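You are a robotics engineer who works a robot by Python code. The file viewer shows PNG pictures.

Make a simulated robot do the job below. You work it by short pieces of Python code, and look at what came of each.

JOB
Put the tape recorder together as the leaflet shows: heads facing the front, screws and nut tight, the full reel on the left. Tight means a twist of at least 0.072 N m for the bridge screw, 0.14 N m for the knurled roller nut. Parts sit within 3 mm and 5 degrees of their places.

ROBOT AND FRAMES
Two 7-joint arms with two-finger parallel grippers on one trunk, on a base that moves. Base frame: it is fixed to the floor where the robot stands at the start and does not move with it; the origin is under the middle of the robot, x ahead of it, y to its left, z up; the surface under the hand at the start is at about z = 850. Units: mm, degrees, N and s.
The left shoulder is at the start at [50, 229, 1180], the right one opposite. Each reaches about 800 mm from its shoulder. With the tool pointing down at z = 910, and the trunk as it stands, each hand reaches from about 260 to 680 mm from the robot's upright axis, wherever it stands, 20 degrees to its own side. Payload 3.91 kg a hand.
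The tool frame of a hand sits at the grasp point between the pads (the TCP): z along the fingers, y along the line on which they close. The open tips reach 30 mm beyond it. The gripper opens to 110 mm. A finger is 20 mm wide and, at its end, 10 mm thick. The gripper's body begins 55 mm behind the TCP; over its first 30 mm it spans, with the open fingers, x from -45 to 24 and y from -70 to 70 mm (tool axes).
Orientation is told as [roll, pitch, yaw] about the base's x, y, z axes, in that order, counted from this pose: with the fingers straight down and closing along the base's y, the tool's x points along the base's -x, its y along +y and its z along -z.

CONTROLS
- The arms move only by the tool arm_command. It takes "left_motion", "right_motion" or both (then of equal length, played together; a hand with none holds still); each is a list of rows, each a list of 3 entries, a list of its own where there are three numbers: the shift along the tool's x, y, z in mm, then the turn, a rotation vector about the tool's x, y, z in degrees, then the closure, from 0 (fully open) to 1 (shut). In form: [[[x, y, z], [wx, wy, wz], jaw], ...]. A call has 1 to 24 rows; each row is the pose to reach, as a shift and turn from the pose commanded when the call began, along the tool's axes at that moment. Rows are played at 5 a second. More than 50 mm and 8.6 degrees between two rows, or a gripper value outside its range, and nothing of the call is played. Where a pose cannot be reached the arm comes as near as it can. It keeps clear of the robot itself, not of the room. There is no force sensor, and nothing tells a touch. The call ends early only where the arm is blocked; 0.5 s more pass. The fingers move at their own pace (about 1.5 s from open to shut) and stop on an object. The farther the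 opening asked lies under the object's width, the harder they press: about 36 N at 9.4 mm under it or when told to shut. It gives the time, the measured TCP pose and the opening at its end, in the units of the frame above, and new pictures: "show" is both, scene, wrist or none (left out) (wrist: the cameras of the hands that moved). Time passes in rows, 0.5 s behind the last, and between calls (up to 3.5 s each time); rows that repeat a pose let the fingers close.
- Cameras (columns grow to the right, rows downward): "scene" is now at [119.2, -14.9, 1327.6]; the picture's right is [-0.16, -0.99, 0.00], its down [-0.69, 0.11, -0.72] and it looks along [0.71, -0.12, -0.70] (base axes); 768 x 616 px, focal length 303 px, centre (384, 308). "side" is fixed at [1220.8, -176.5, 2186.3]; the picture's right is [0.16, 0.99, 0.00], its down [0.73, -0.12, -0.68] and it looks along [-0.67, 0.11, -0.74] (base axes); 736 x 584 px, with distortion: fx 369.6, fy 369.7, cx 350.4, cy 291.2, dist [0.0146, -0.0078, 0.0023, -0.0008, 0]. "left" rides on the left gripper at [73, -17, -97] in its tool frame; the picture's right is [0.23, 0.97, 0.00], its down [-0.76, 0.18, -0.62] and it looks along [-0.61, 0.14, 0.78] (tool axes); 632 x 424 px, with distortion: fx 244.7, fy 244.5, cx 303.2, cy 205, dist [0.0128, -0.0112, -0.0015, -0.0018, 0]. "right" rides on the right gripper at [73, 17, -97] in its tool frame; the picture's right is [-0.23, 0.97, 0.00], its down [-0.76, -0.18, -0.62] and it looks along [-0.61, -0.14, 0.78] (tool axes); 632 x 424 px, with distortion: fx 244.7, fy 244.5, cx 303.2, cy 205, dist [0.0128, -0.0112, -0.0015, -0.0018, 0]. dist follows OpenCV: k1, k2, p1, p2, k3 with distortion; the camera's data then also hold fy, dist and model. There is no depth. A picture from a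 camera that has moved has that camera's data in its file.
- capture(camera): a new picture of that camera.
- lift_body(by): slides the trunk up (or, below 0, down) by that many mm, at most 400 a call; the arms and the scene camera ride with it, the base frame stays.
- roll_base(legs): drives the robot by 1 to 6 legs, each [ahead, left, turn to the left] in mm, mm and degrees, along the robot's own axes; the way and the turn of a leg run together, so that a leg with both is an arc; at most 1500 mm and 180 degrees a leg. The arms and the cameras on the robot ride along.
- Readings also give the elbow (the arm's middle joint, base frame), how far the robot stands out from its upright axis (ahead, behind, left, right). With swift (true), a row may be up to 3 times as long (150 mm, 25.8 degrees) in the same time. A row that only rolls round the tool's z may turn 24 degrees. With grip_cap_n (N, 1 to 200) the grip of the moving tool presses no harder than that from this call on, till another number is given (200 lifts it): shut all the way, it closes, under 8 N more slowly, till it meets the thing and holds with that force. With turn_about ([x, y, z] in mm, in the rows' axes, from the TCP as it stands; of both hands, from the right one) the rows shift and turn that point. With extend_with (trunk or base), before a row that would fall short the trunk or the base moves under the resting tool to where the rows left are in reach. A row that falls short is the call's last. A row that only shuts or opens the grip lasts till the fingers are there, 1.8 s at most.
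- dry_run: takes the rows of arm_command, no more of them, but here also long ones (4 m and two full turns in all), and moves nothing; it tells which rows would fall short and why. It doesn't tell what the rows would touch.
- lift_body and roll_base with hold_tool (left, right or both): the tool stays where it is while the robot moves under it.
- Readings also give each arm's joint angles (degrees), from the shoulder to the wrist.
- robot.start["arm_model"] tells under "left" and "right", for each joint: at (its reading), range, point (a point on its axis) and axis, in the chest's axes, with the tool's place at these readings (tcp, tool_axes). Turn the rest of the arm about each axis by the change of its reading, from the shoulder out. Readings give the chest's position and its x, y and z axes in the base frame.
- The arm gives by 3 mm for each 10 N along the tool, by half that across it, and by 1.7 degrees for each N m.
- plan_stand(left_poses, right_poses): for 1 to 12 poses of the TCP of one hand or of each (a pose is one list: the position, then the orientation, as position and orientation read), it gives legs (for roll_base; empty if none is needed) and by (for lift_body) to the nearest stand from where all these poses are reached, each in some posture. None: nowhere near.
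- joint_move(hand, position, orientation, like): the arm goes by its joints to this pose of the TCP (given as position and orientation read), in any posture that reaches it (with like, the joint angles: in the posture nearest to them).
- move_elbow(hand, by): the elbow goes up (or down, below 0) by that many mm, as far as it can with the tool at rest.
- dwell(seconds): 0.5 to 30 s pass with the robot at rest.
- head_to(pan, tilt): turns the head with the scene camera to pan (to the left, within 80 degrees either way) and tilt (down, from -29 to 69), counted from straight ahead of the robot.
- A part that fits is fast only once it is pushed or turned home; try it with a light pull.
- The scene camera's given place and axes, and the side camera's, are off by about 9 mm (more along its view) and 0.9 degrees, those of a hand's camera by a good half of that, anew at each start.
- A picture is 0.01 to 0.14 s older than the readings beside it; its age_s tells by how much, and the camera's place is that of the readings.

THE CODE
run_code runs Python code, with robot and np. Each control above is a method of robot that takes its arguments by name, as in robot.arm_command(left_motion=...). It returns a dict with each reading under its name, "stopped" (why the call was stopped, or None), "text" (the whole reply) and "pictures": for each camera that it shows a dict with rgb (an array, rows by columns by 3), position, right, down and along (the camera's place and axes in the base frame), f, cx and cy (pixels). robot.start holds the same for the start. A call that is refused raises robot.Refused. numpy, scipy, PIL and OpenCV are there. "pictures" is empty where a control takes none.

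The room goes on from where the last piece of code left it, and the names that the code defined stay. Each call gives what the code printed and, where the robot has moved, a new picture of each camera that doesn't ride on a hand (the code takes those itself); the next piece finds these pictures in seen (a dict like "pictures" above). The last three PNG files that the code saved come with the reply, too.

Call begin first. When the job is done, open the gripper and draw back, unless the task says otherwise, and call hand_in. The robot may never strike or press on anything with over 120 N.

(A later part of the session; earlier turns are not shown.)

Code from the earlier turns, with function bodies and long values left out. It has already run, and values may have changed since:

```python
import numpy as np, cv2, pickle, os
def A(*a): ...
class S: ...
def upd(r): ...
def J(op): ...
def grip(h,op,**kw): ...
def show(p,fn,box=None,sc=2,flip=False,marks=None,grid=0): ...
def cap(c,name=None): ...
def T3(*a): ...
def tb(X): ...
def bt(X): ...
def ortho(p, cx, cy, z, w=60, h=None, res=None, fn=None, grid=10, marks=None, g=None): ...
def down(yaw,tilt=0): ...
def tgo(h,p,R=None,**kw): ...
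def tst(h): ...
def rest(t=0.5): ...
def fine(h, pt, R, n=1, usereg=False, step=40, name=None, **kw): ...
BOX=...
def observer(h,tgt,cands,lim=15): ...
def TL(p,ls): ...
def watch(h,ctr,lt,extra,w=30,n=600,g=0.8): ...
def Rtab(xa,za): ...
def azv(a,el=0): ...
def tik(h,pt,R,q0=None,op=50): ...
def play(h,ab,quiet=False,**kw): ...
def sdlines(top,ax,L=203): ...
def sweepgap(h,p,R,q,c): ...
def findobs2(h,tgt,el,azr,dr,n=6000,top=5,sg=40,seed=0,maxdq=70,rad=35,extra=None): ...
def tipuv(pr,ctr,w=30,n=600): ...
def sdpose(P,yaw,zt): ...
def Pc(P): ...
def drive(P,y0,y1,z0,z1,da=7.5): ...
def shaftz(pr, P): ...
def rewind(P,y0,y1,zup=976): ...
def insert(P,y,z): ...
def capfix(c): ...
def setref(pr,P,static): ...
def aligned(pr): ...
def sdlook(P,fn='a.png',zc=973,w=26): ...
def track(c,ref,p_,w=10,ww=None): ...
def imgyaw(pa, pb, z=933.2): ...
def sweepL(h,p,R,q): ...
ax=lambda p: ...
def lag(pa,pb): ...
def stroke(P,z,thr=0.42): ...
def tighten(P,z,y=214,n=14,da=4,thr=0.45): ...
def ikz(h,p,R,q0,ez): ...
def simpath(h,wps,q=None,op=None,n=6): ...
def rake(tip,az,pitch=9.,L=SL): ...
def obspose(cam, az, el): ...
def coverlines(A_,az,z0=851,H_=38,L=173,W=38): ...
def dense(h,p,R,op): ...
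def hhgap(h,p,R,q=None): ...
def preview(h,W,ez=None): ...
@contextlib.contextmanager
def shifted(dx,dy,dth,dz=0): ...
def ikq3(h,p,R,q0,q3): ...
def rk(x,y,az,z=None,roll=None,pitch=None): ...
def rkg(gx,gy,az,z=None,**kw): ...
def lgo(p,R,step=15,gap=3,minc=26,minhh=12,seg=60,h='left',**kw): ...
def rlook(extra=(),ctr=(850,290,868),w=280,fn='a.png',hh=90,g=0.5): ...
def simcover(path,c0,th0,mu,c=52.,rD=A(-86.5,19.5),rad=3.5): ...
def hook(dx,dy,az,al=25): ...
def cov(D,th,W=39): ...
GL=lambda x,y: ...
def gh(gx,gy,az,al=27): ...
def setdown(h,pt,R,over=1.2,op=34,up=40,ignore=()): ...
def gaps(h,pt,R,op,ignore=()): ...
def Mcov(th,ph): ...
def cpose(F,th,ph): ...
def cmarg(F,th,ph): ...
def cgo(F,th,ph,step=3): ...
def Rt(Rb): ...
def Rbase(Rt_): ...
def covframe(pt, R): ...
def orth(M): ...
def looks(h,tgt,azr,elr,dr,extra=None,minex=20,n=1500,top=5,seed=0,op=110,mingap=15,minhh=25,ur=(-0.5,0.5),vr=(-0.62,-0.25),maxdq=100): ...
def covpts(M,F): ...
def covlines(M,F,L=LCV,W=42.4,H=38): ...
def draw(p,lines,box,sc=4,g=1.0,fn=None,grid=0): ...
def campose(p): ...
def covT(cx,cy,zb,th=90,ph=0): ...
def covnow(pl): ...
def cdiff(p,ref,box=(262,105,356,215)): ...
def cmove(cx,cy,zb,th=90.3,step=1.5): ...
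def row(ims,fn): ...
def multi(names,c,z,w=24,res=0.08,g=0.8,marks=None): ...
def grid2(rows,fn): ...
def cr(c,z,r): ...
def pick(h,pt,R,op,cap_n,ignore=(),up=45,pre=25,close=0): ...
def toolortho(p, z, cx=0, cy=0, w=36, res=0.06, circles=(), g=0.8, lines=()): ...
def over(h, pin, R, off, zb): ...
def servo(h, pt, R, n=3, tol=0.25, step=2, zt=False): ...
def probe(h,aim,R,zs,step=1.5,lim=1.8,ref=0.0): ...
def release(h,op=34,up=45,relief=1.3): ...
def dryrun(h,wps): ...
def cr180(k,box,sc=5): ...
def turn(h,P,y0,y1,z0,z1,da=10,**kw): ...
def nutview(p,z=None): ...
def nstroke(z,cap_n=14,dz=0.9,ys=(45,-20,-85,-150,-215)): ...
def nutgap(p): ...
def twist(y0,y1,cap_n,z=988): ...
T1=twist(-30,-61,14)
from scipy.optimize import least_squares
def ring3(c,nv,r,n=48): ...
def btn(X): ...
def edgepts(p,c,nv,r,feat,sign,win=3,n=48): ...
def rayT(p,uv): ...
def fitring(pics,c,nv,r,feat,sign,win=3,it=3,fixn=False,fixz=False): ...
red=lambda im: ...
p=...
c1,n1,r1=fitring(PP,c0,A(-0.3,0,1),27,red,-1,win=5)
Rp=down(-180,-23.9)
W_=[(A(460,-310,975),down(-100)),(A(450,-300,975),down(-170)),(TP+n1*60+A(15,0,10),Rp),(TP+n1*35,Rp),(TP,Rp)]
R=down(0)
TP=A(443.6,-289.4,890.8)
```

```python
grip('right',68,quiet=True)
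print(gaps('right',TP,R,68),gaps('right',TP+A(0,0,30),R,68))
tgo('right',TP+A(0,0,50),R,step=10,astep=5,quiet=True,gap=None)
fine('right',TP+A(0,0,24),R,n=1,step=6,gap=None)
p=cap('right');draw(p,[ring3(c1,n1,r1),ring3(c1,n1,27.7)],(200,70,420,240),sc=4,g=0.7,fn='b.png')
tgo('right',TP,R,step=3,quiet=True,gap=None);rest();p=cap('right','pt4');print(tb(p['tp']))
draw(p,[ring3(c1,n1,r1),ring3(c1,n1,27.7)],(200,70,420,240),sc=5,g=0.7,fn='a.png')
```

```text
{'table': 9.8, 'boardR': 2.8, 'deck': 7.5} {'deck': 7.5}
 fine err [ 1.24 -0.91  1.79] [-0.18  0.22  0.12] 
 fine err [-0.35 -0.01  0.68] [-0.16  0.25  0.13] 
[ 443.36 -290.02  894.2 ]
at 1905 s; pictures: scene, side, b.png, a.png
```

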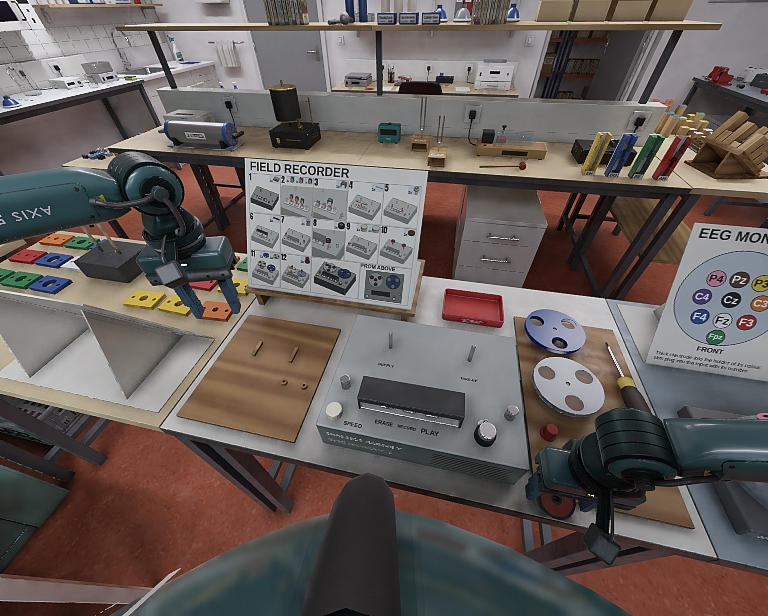

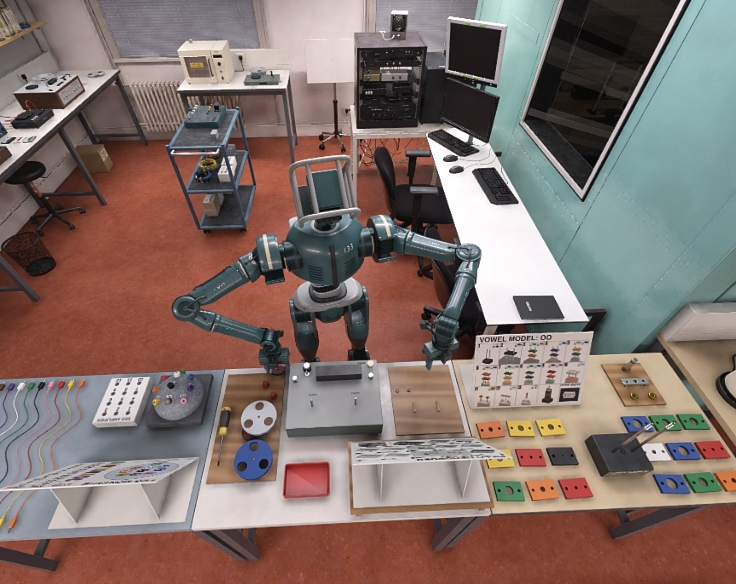

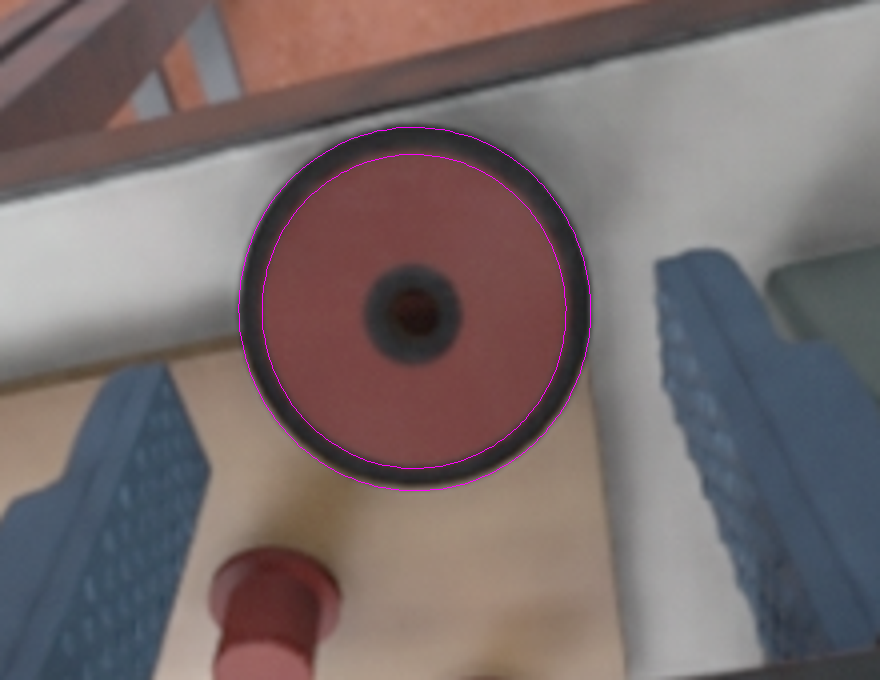

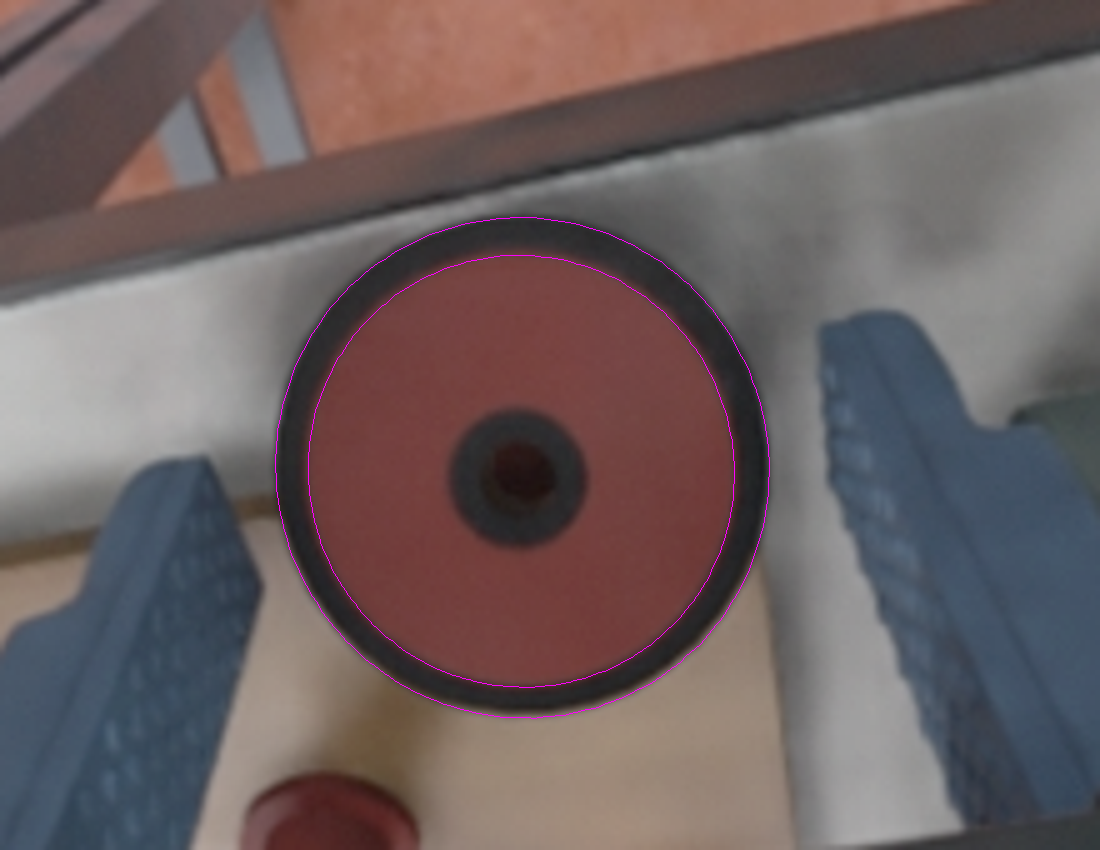

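```python
upd(robot.dwell(seconds=1.0));tst('right');p=cap('right');print(tb(p['tp']),S.last['text'][-400:])
ps=cap('scene');draw(ps,[],(480,400,660,570),sc=5,g=0.7,fn='a.png')
ps=cap('side');draw(ps,[],(230,310,330,400),sc=8,g=0.7,fn='b.png');show(p,'c.png',sc=2)
```

```text
right table p [ 442.76 -290.15  894.2 ] aim [ 443.6 -289.4  890.8] yaw 0.2 rp [-0.2  0.2] op 68.3 q [  74   70 -122  131 -129   61  -94] elb [ 414. -542. 1238.]
[ 443.37 -289.67  894.08] .0]
right_opening: 68.3
right_joint angles: [73.5, 69.8, -121.6, 131.3, -129.2, 61.3, -93.9]
right_elbow: [342.9, -589.2, 1237.6]
trunk travel left (down, up): [-506.0, -3.0]
robot x, y, heading: [128.0, -94.7, 5.3]
stands out: [541.0, 295.0, 527.0, 581.0]
chest position: [128.1, -95.2, 1285.5]
chest axes: [[0.9955, 0.0947, 0.0], [-0.0947, 0.9955, 0.0], [0.0, 0.0, 1.0]]
head pan, tilt: [0.0, 45.0]
at 1906 s; pictures: scene, side, a.png, b.png, c.png
```

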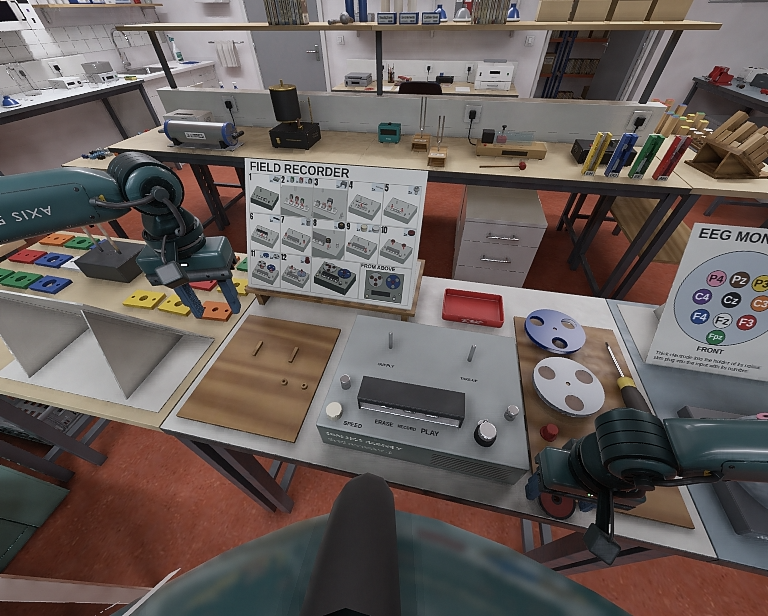

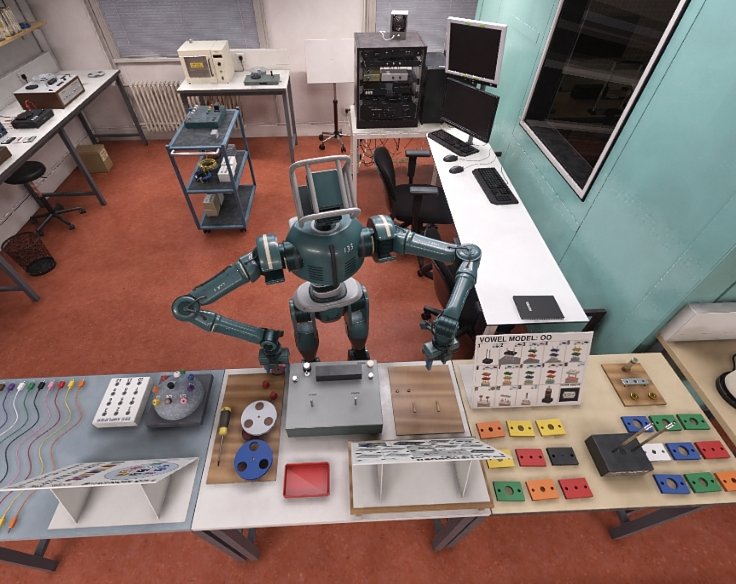

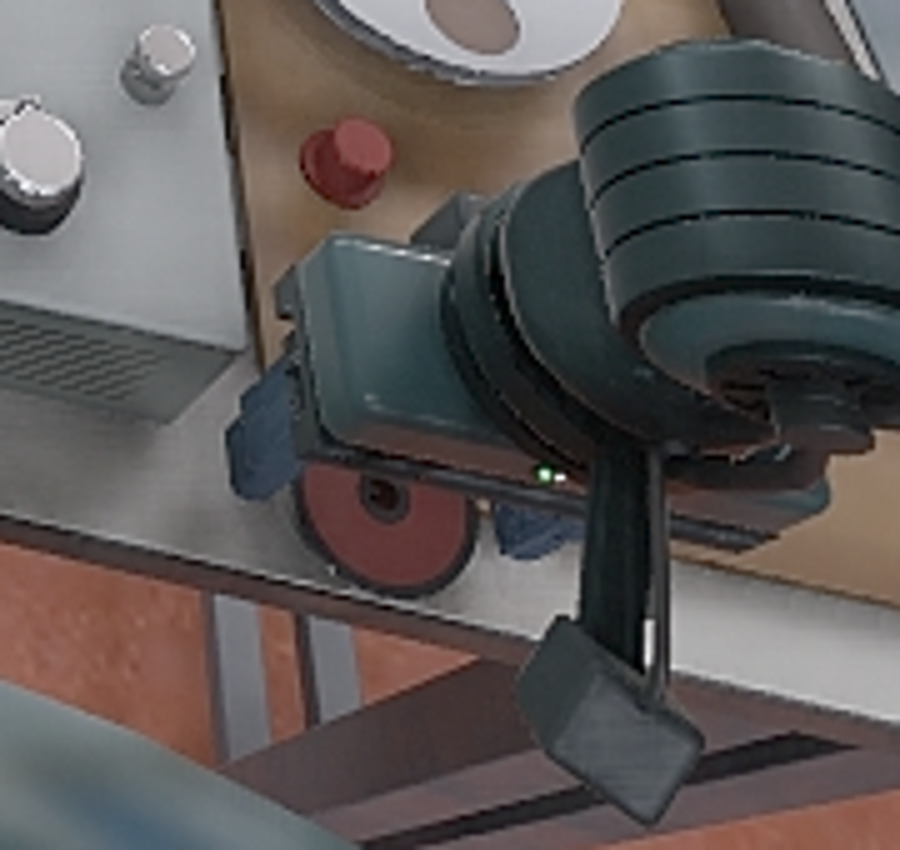

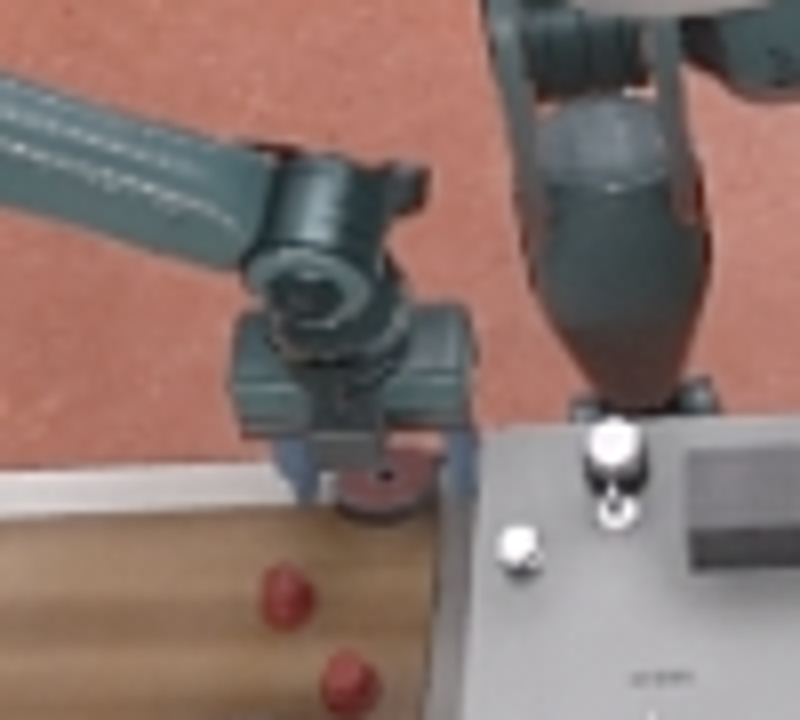

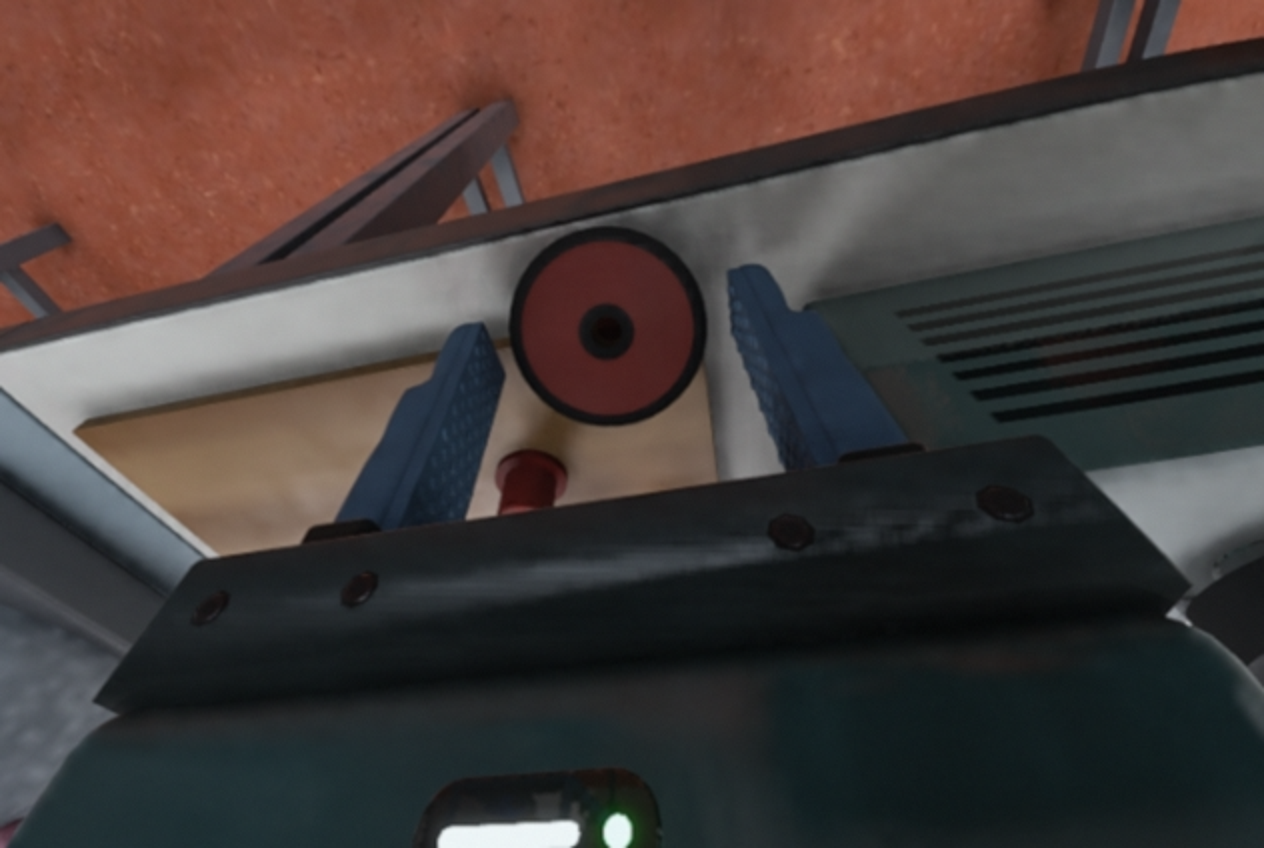

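```python
tgo('right',TP+A(0.2,0.3,-2.5),R,step=1.5,quiet=True,gap=None);rest();p=cap('right');print(tb(p['tp']))
if 889<tb(p['tp'])[2]<893.3:
    grip('right',0,grip_cap_n=12,quiet=True);rest();p1=cap('right','pt5');print(S.op['right'],tb(p1['tp']))
    draw(p1,[ring3(c1,n1,r1),ring3(c1,n1,27.7)],(200,70,420,240),sc=5,g=0.7,fn='a.png')
```

```text
[ 443.59 -290.06  889.34]
55.2 [ 443.08 -290.44  889.54]
at 1909 s; pictures: scene, side, a.png
```

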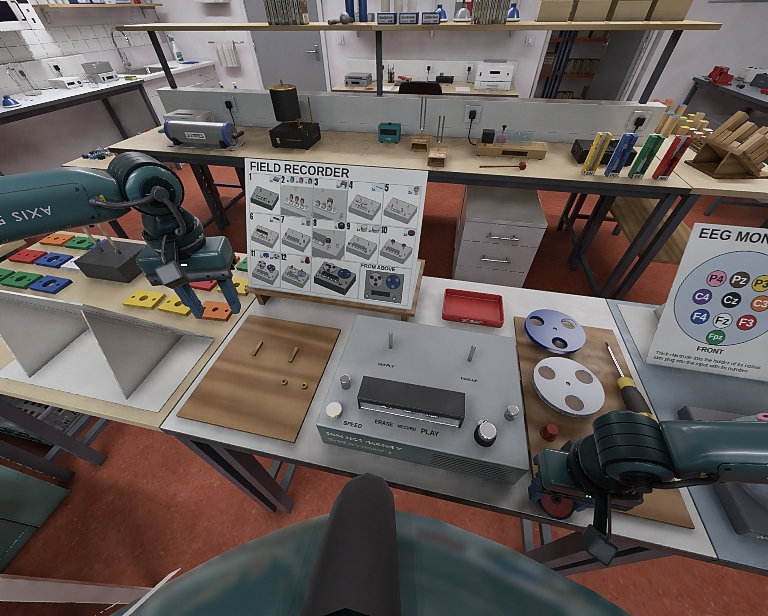

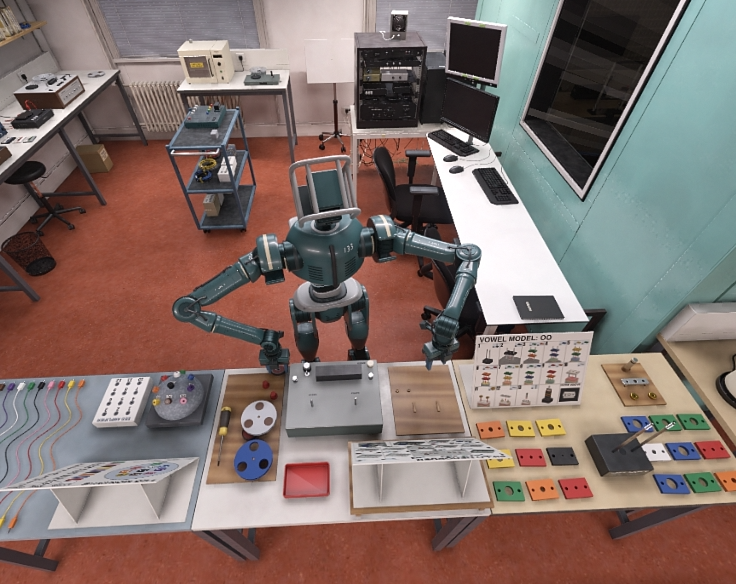

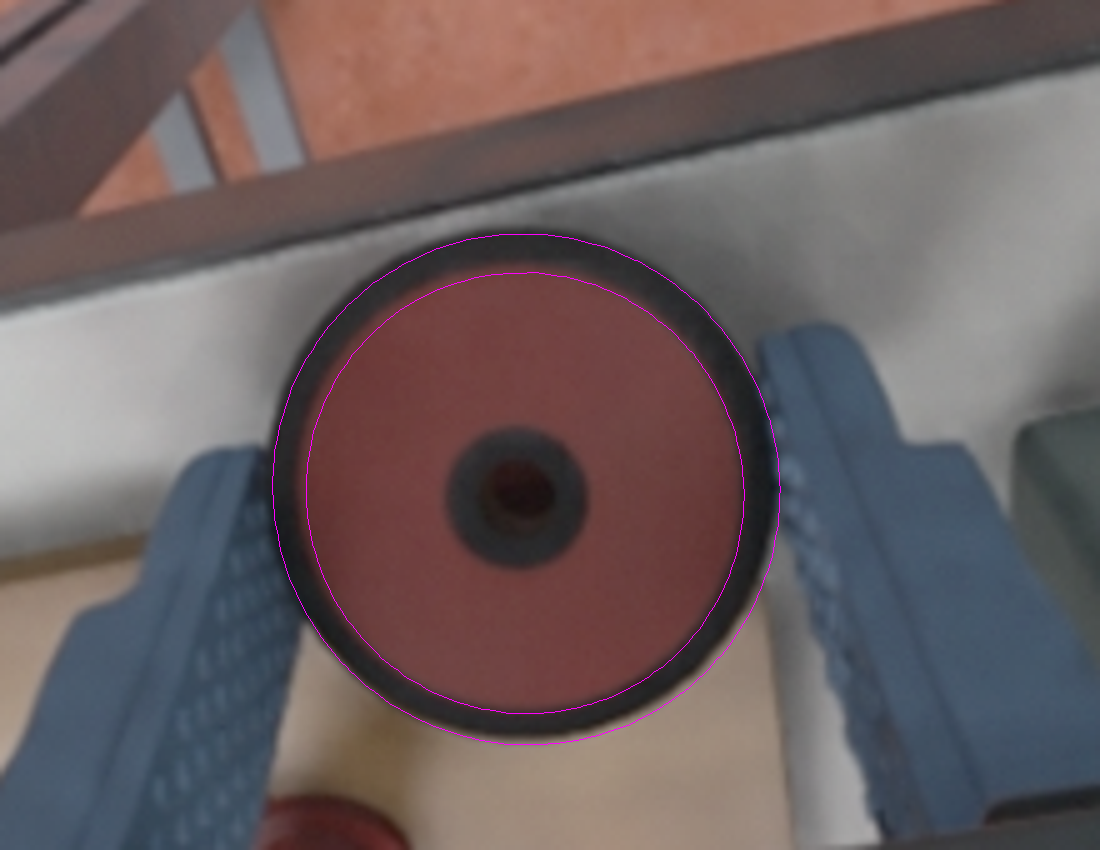

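```python
tgo('right',TP+A(0,0,10),R,step=3,quiet=True,gap=None)
tgo('right',TP+A(8,-10,60),R,step=8,quiet=True,gap=None);rest();p=cap('right','pt6');print(p['op'])
lgo(bt(A(500,-300,1020)),R,step=15,h='right');rest();p2=cap('right','pt7')
row([draw(q,[],(160,20,460,260),sc=3,g=0.7) for q in(p,p2)],'a.png')
ps=cap('scene');draw(ps,[],(480,380,680,570),sc=5,g=0.7,fn='b.png')
```

```text
55.2
at 1916 s; pictures: scene, side, a.png, b.png
```

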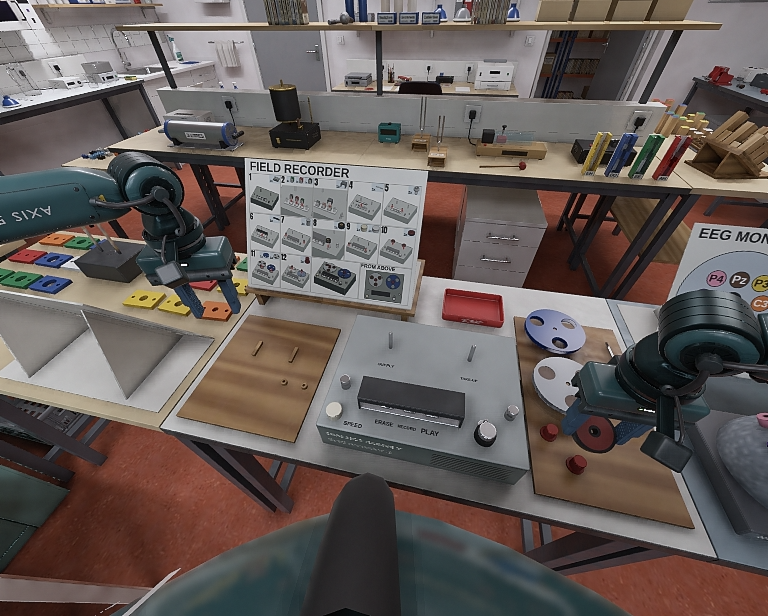

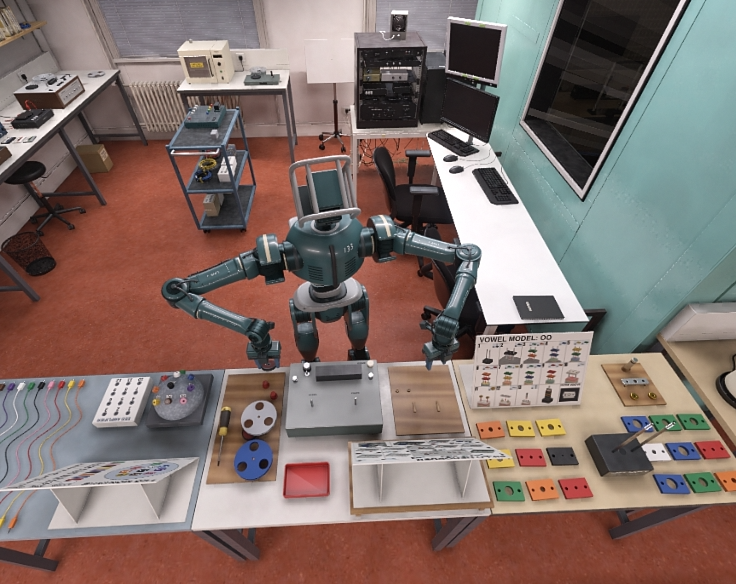

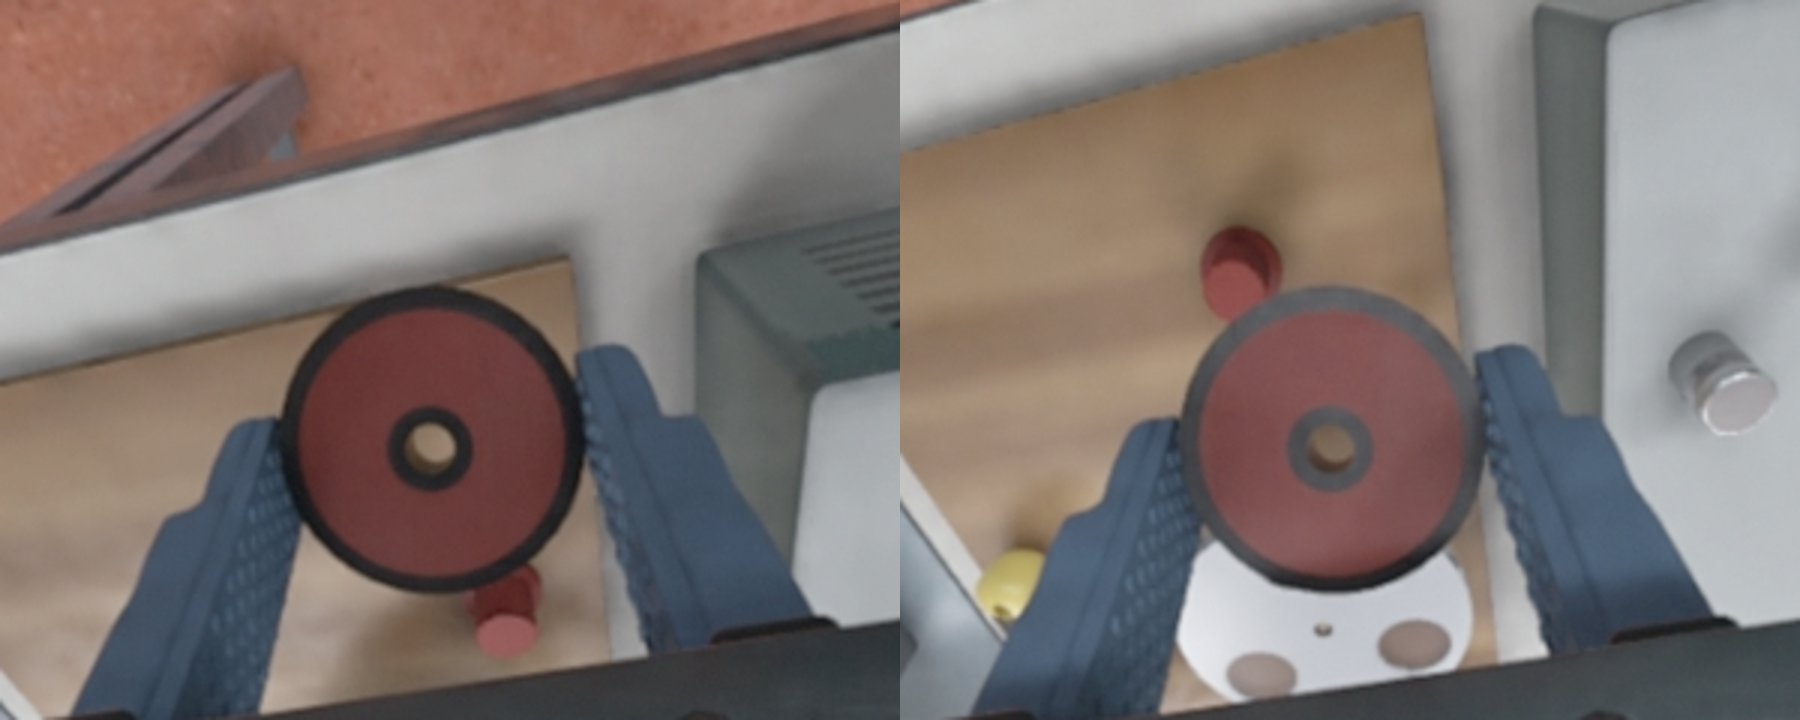

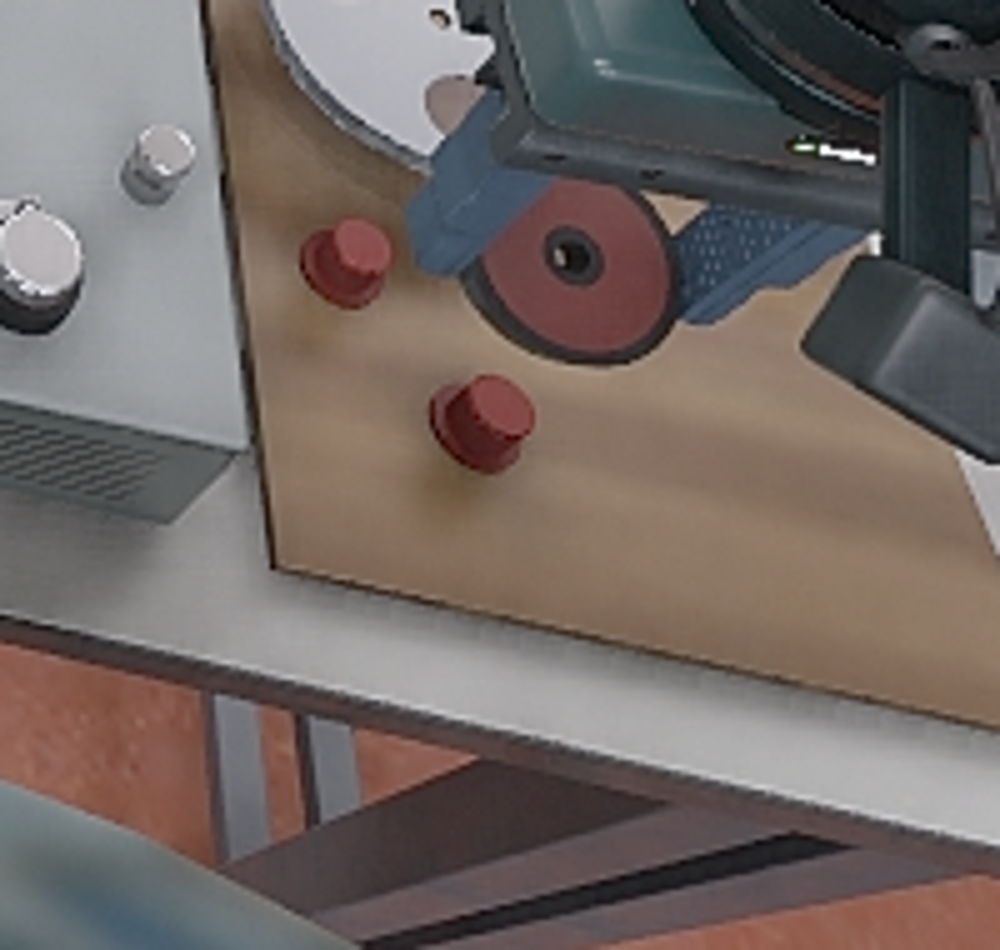

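```python
def fit_inhand(p,c_t,n_t,r,feat,sign,win=3,fixn=True):
    # fit a ring seen by the hand's own camera; returns tool-frame centre and normal (radius is held)
    Rm=Rt(p['tR']);o=tb(p['tp']);c=o+Rm@c_t;nv=Rm@n_t
    x=np.r_[c,0,0];e1=Rm[:,1];e2=np.cross(nv,e1)
    for k in range(3):
        nn=nv+x[3]*e1+x[4]*e2;C,D=rayT(p,edgepts(p,x[:3],nn,r,feat,sign,win if k==0 else 1.5,n=72))
        def f(x):
            n_=nv+x[3]*e1+x[4]*e2;t=((x[:3]-C)@n_)/(D@n_);return np.r_[np.linalg.norm(C+D*t[:,None]-x[:3],axis=1)-r,(100 if fixn else 0.1)*x[3:]]
        s=least_squares(f,x,loss='soft_l1',f_scale=0.3);x=s.x
    nn=nv+x[3]*e1+x[4]*e2;nn/=np.linalg.norm(nn)
    ct,nt=Rm.T@(x[:3]-o),Rm.T@nn;print('tool c',np.round(ct,2),'n',np.round(nt,3),'rms',round(np.sqrt(np.mean(s.fun**2)),2));return ct,nt
p5=S.pics['pt5'];ct=Rt(p5['tR']).T@(c1-tb(p5['tp']));nt=Rt(p5['tR']).T@n1;print(ct,nt)
for k in('pt4','pt5','pt6','pt7'):
    pk=S.pics[k]
    if k=='pt4': fit_inhand(pk,Rt(pk['tR']).T@(c1-tb(pk['tp'])),nt,r1,red,-1)
    else: ct2,nt2=fit_inhand(pk,ct,nt,r1,red,-1)
SL=A(635,14.5);SR=A(635,-141.5)
grid2([multi(['rl_d','g2d','cvp0'],SL,978,w=30,res=0.08,marks=[cr(SL,978,4)]),multi(['rl_d',T1[2],'cvp0'],SR,978,w=30,res=0.08,marks=[cr(SR,978,4)])],'a.png')
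```

```text
[ 1.36  1.06 18.14] [ 0.4  -0.   -0.91]
tool c [ 2.11  0.72 22.23] n [ 0.4  -0.01 -0.92] rms 0.06
tool c [ 2.43  0.7  17.5 ] n [ 0.4  -0.01 -0.92] rms 0.07
tool c [ 2.49  0.72 17.41] n [ 0.4  -0.01 -0.92] rms 0.06
tool c [ 2.25  0.64 17.76] n [ 0.4  -0.01 -0.92] rms 0.07
at 1916 s; pictures: a.png
```

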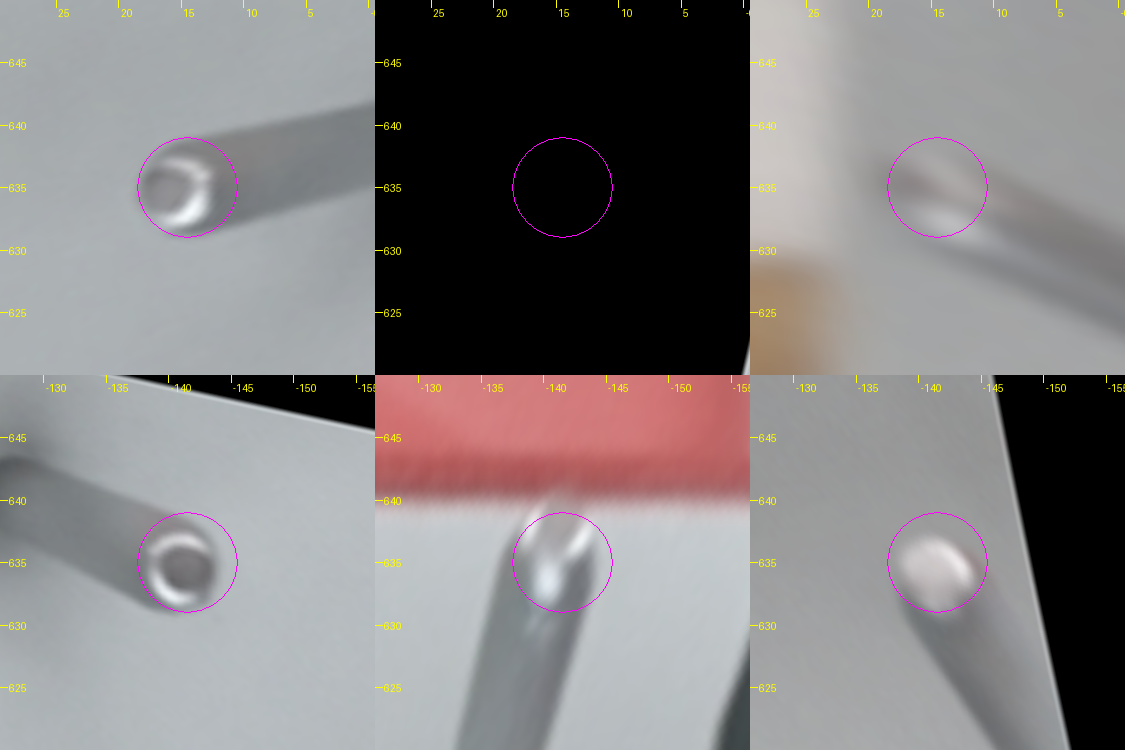

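```python
SL=A(634.8,15.2,979);SR=A(634.6,-141.0,979)
ctP=A(2.3,0.65,17.6);Rl=down(-90,-23.6);print(Rt(Rl)@nt)
def tcpP(c,ztop,R,ct): return A(c[0],c[1],ztop)-Rt(R)@ct
lgo(bt(A(560,-250,1060)),down(-45,-10),step=20,h='right')
lgo(bt(A(620,-100,1060)),Rl,step=20,h='right')
pt=tcpP(SL+A(0,-48,0),1008,Rl,ctP);lgo(bt(pt),Rl,step=15,h='right');rest();tst('right')
p=cap('right','pl_h');print(tb(p['tp']));fit_inhand(p,ctP,nt,r1,red,-1)
row([multi([p],SL,979,w=30,res=0.06,marks=[cr(SL,979,4)])[0]],'b.png');show(p,'a.png',sc=2)
```

```text
[-0.  0.  1.]
right table p [ 633.77  -42.95 1024.1 ] aim [ 634.15  -41.95 1023.21] yaw -90.0 rp [ 0.1 23.8] op 55.2 q [  86   36 -101   96  -86   55  -20] elb [ 532. -394. 1268.]
[ 633.8   -42.69 1023.62]
tool c [ 2.33  0.71 17.59] n [ 0.4  -0.01 -0.92] rms 0.06
at 1925 s; pictures: scene, side, b.png, a.png
```

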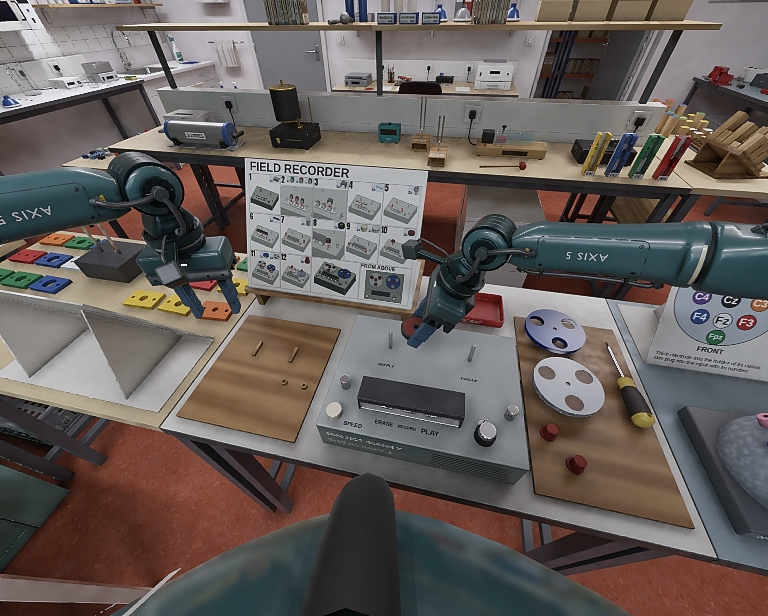

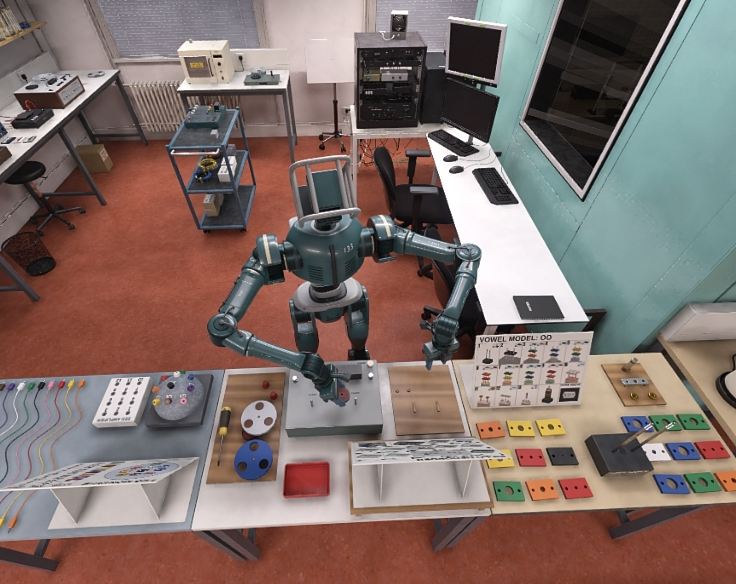

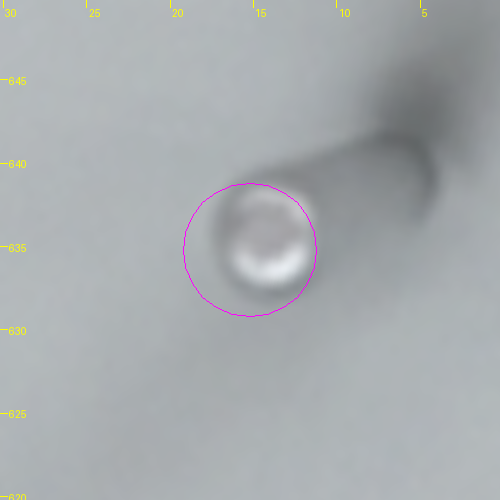

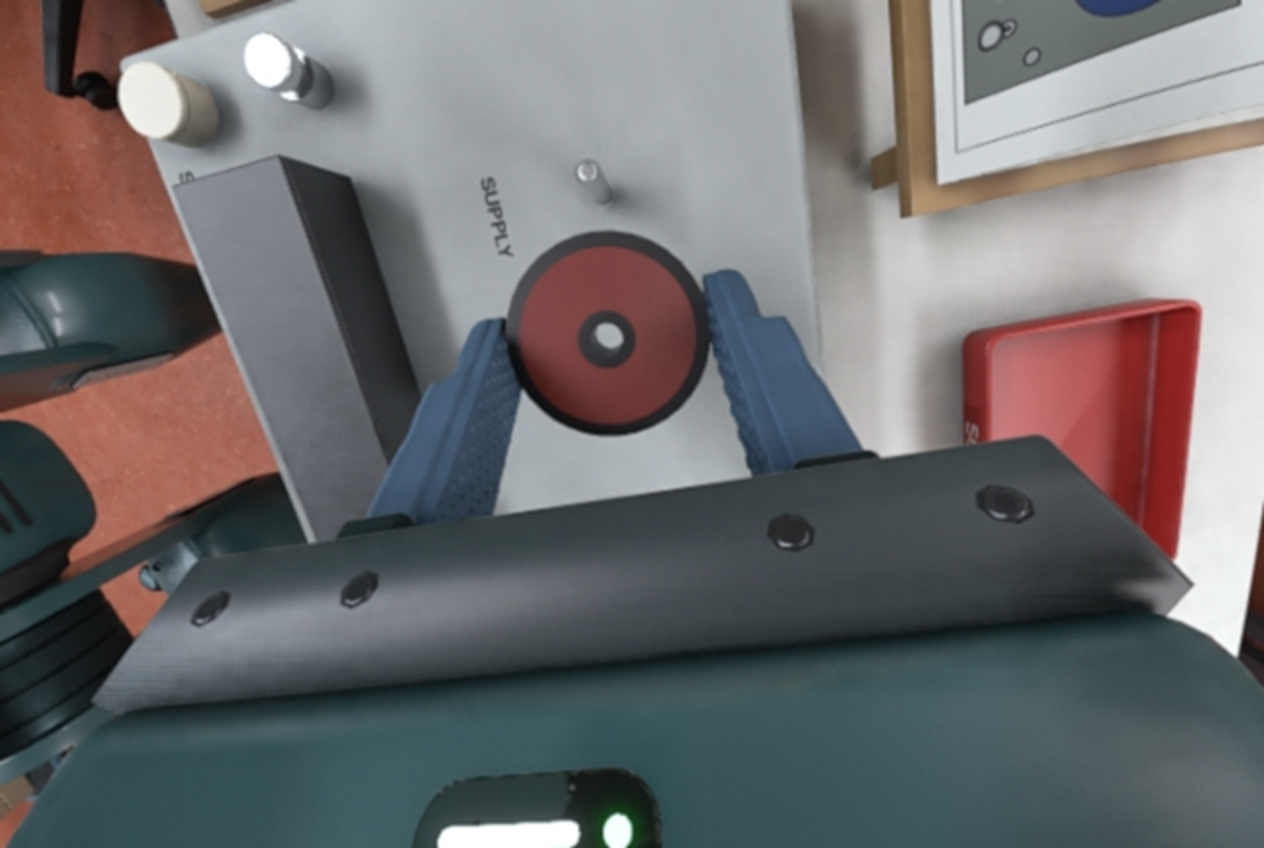

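```python
ctP=A(2.33,0.7,17.6)
tgt=tcpP((635.6,14.3),1000,Rl,ctP);tgo('right',tgt+A(0,0,6),Rl,step=8,quiet=True,gap=None)
aim,p=servo('right',tgt,Rl,n=2,tol=0.45)
def borelines(p,ct,nt,d=14,r=4.3):
    Rm=Rt(p['tR']);c=tb(p['tp'])+Rm@ct;nv=Rm@nt;return [ring3(c,nv,r),ring3(c-nv*d,nv,r)]
row([draw(q,borelines(q,ctP,nt),(284,150,324,190),sc=14,g=0.6) for q in(S.pics['pl_h'],p)]+[draw(p,[cr((635.6,14.3),979,2.5)],(284,150,324,190),sc=14,g=0.6)],'a.png')
```

```text
servo [ 0.26 -0.28  1.34] aim off [0.7  0.19 0.  ]
at 1930 s; pictures: scene, side, a.png
```

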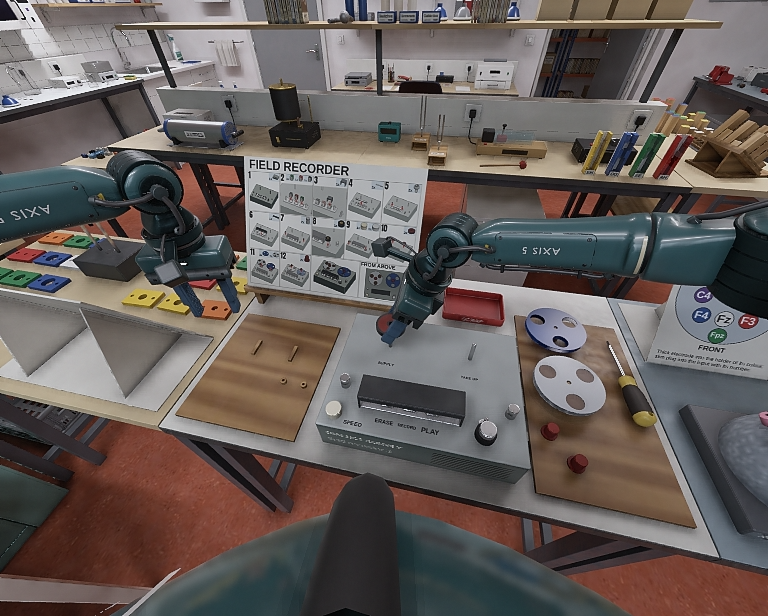

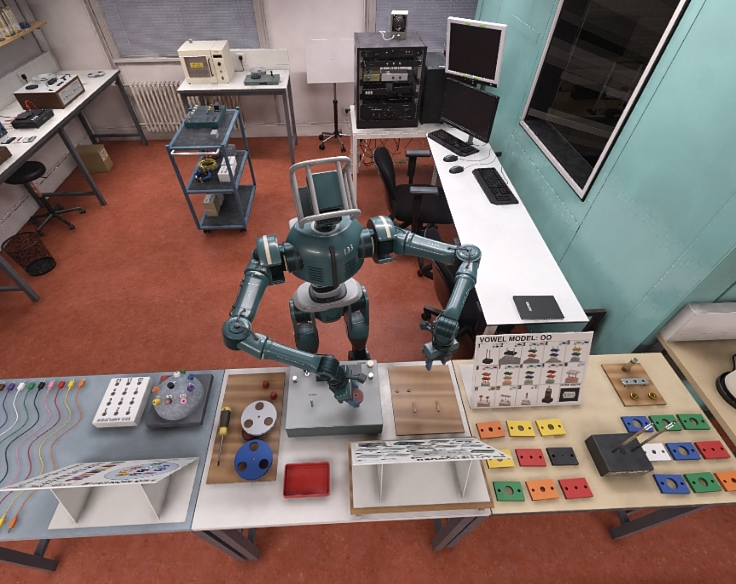

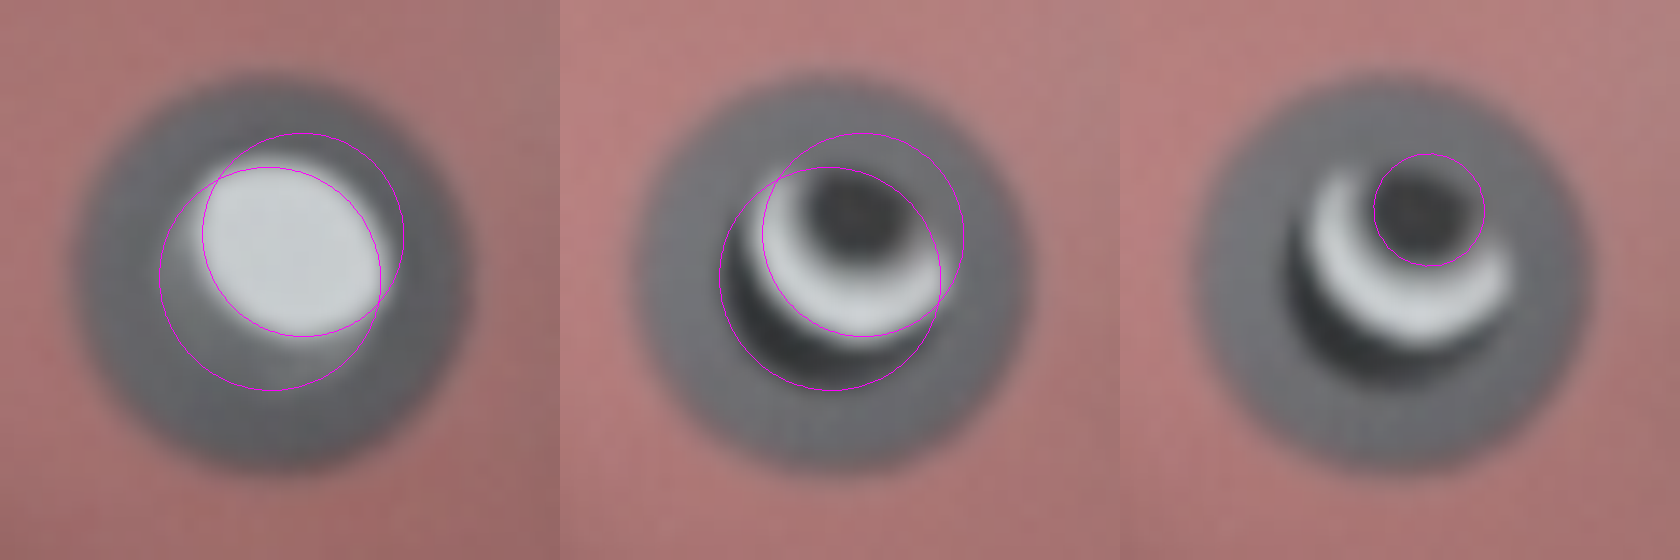

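```python
P_=probe('right',aim,Rl,[1005,999],step=1.5,lim=2.5)
if len(P_)==2 and tb(P_[-1]['tp'])[2]<1001.5: P_+=probe('right',aim-A(0.3,0,0),Rl,[990,980,971,966],step=2,lim=2.5)
row([draw(q,borelines(q,ctP,nt),(274,140,334,200),sc=5,g=0.6) for q in P_],'a.png')
```

```text
z 1005 meas [ 634.52    5.42 1005.86] dz 0.86 op 55.2
 z 999 meas [634.91   5.13 999.7 ] dz 0.7 op 55.2
 z 990 meas [634.38   5.58 990.7 ] dz 0.7 op 55.2
 z 980 meas [634.95   5.29 981.34] dz 1.34 op 55.2
 z 971 meas [635.     5.52 971.68] dz 0.68 op 55.2
 z 966 meas [635.01   5.42 966.52] dz 0.52 op 55.2
at 1941 s; pictures: scene, side, a.png
```

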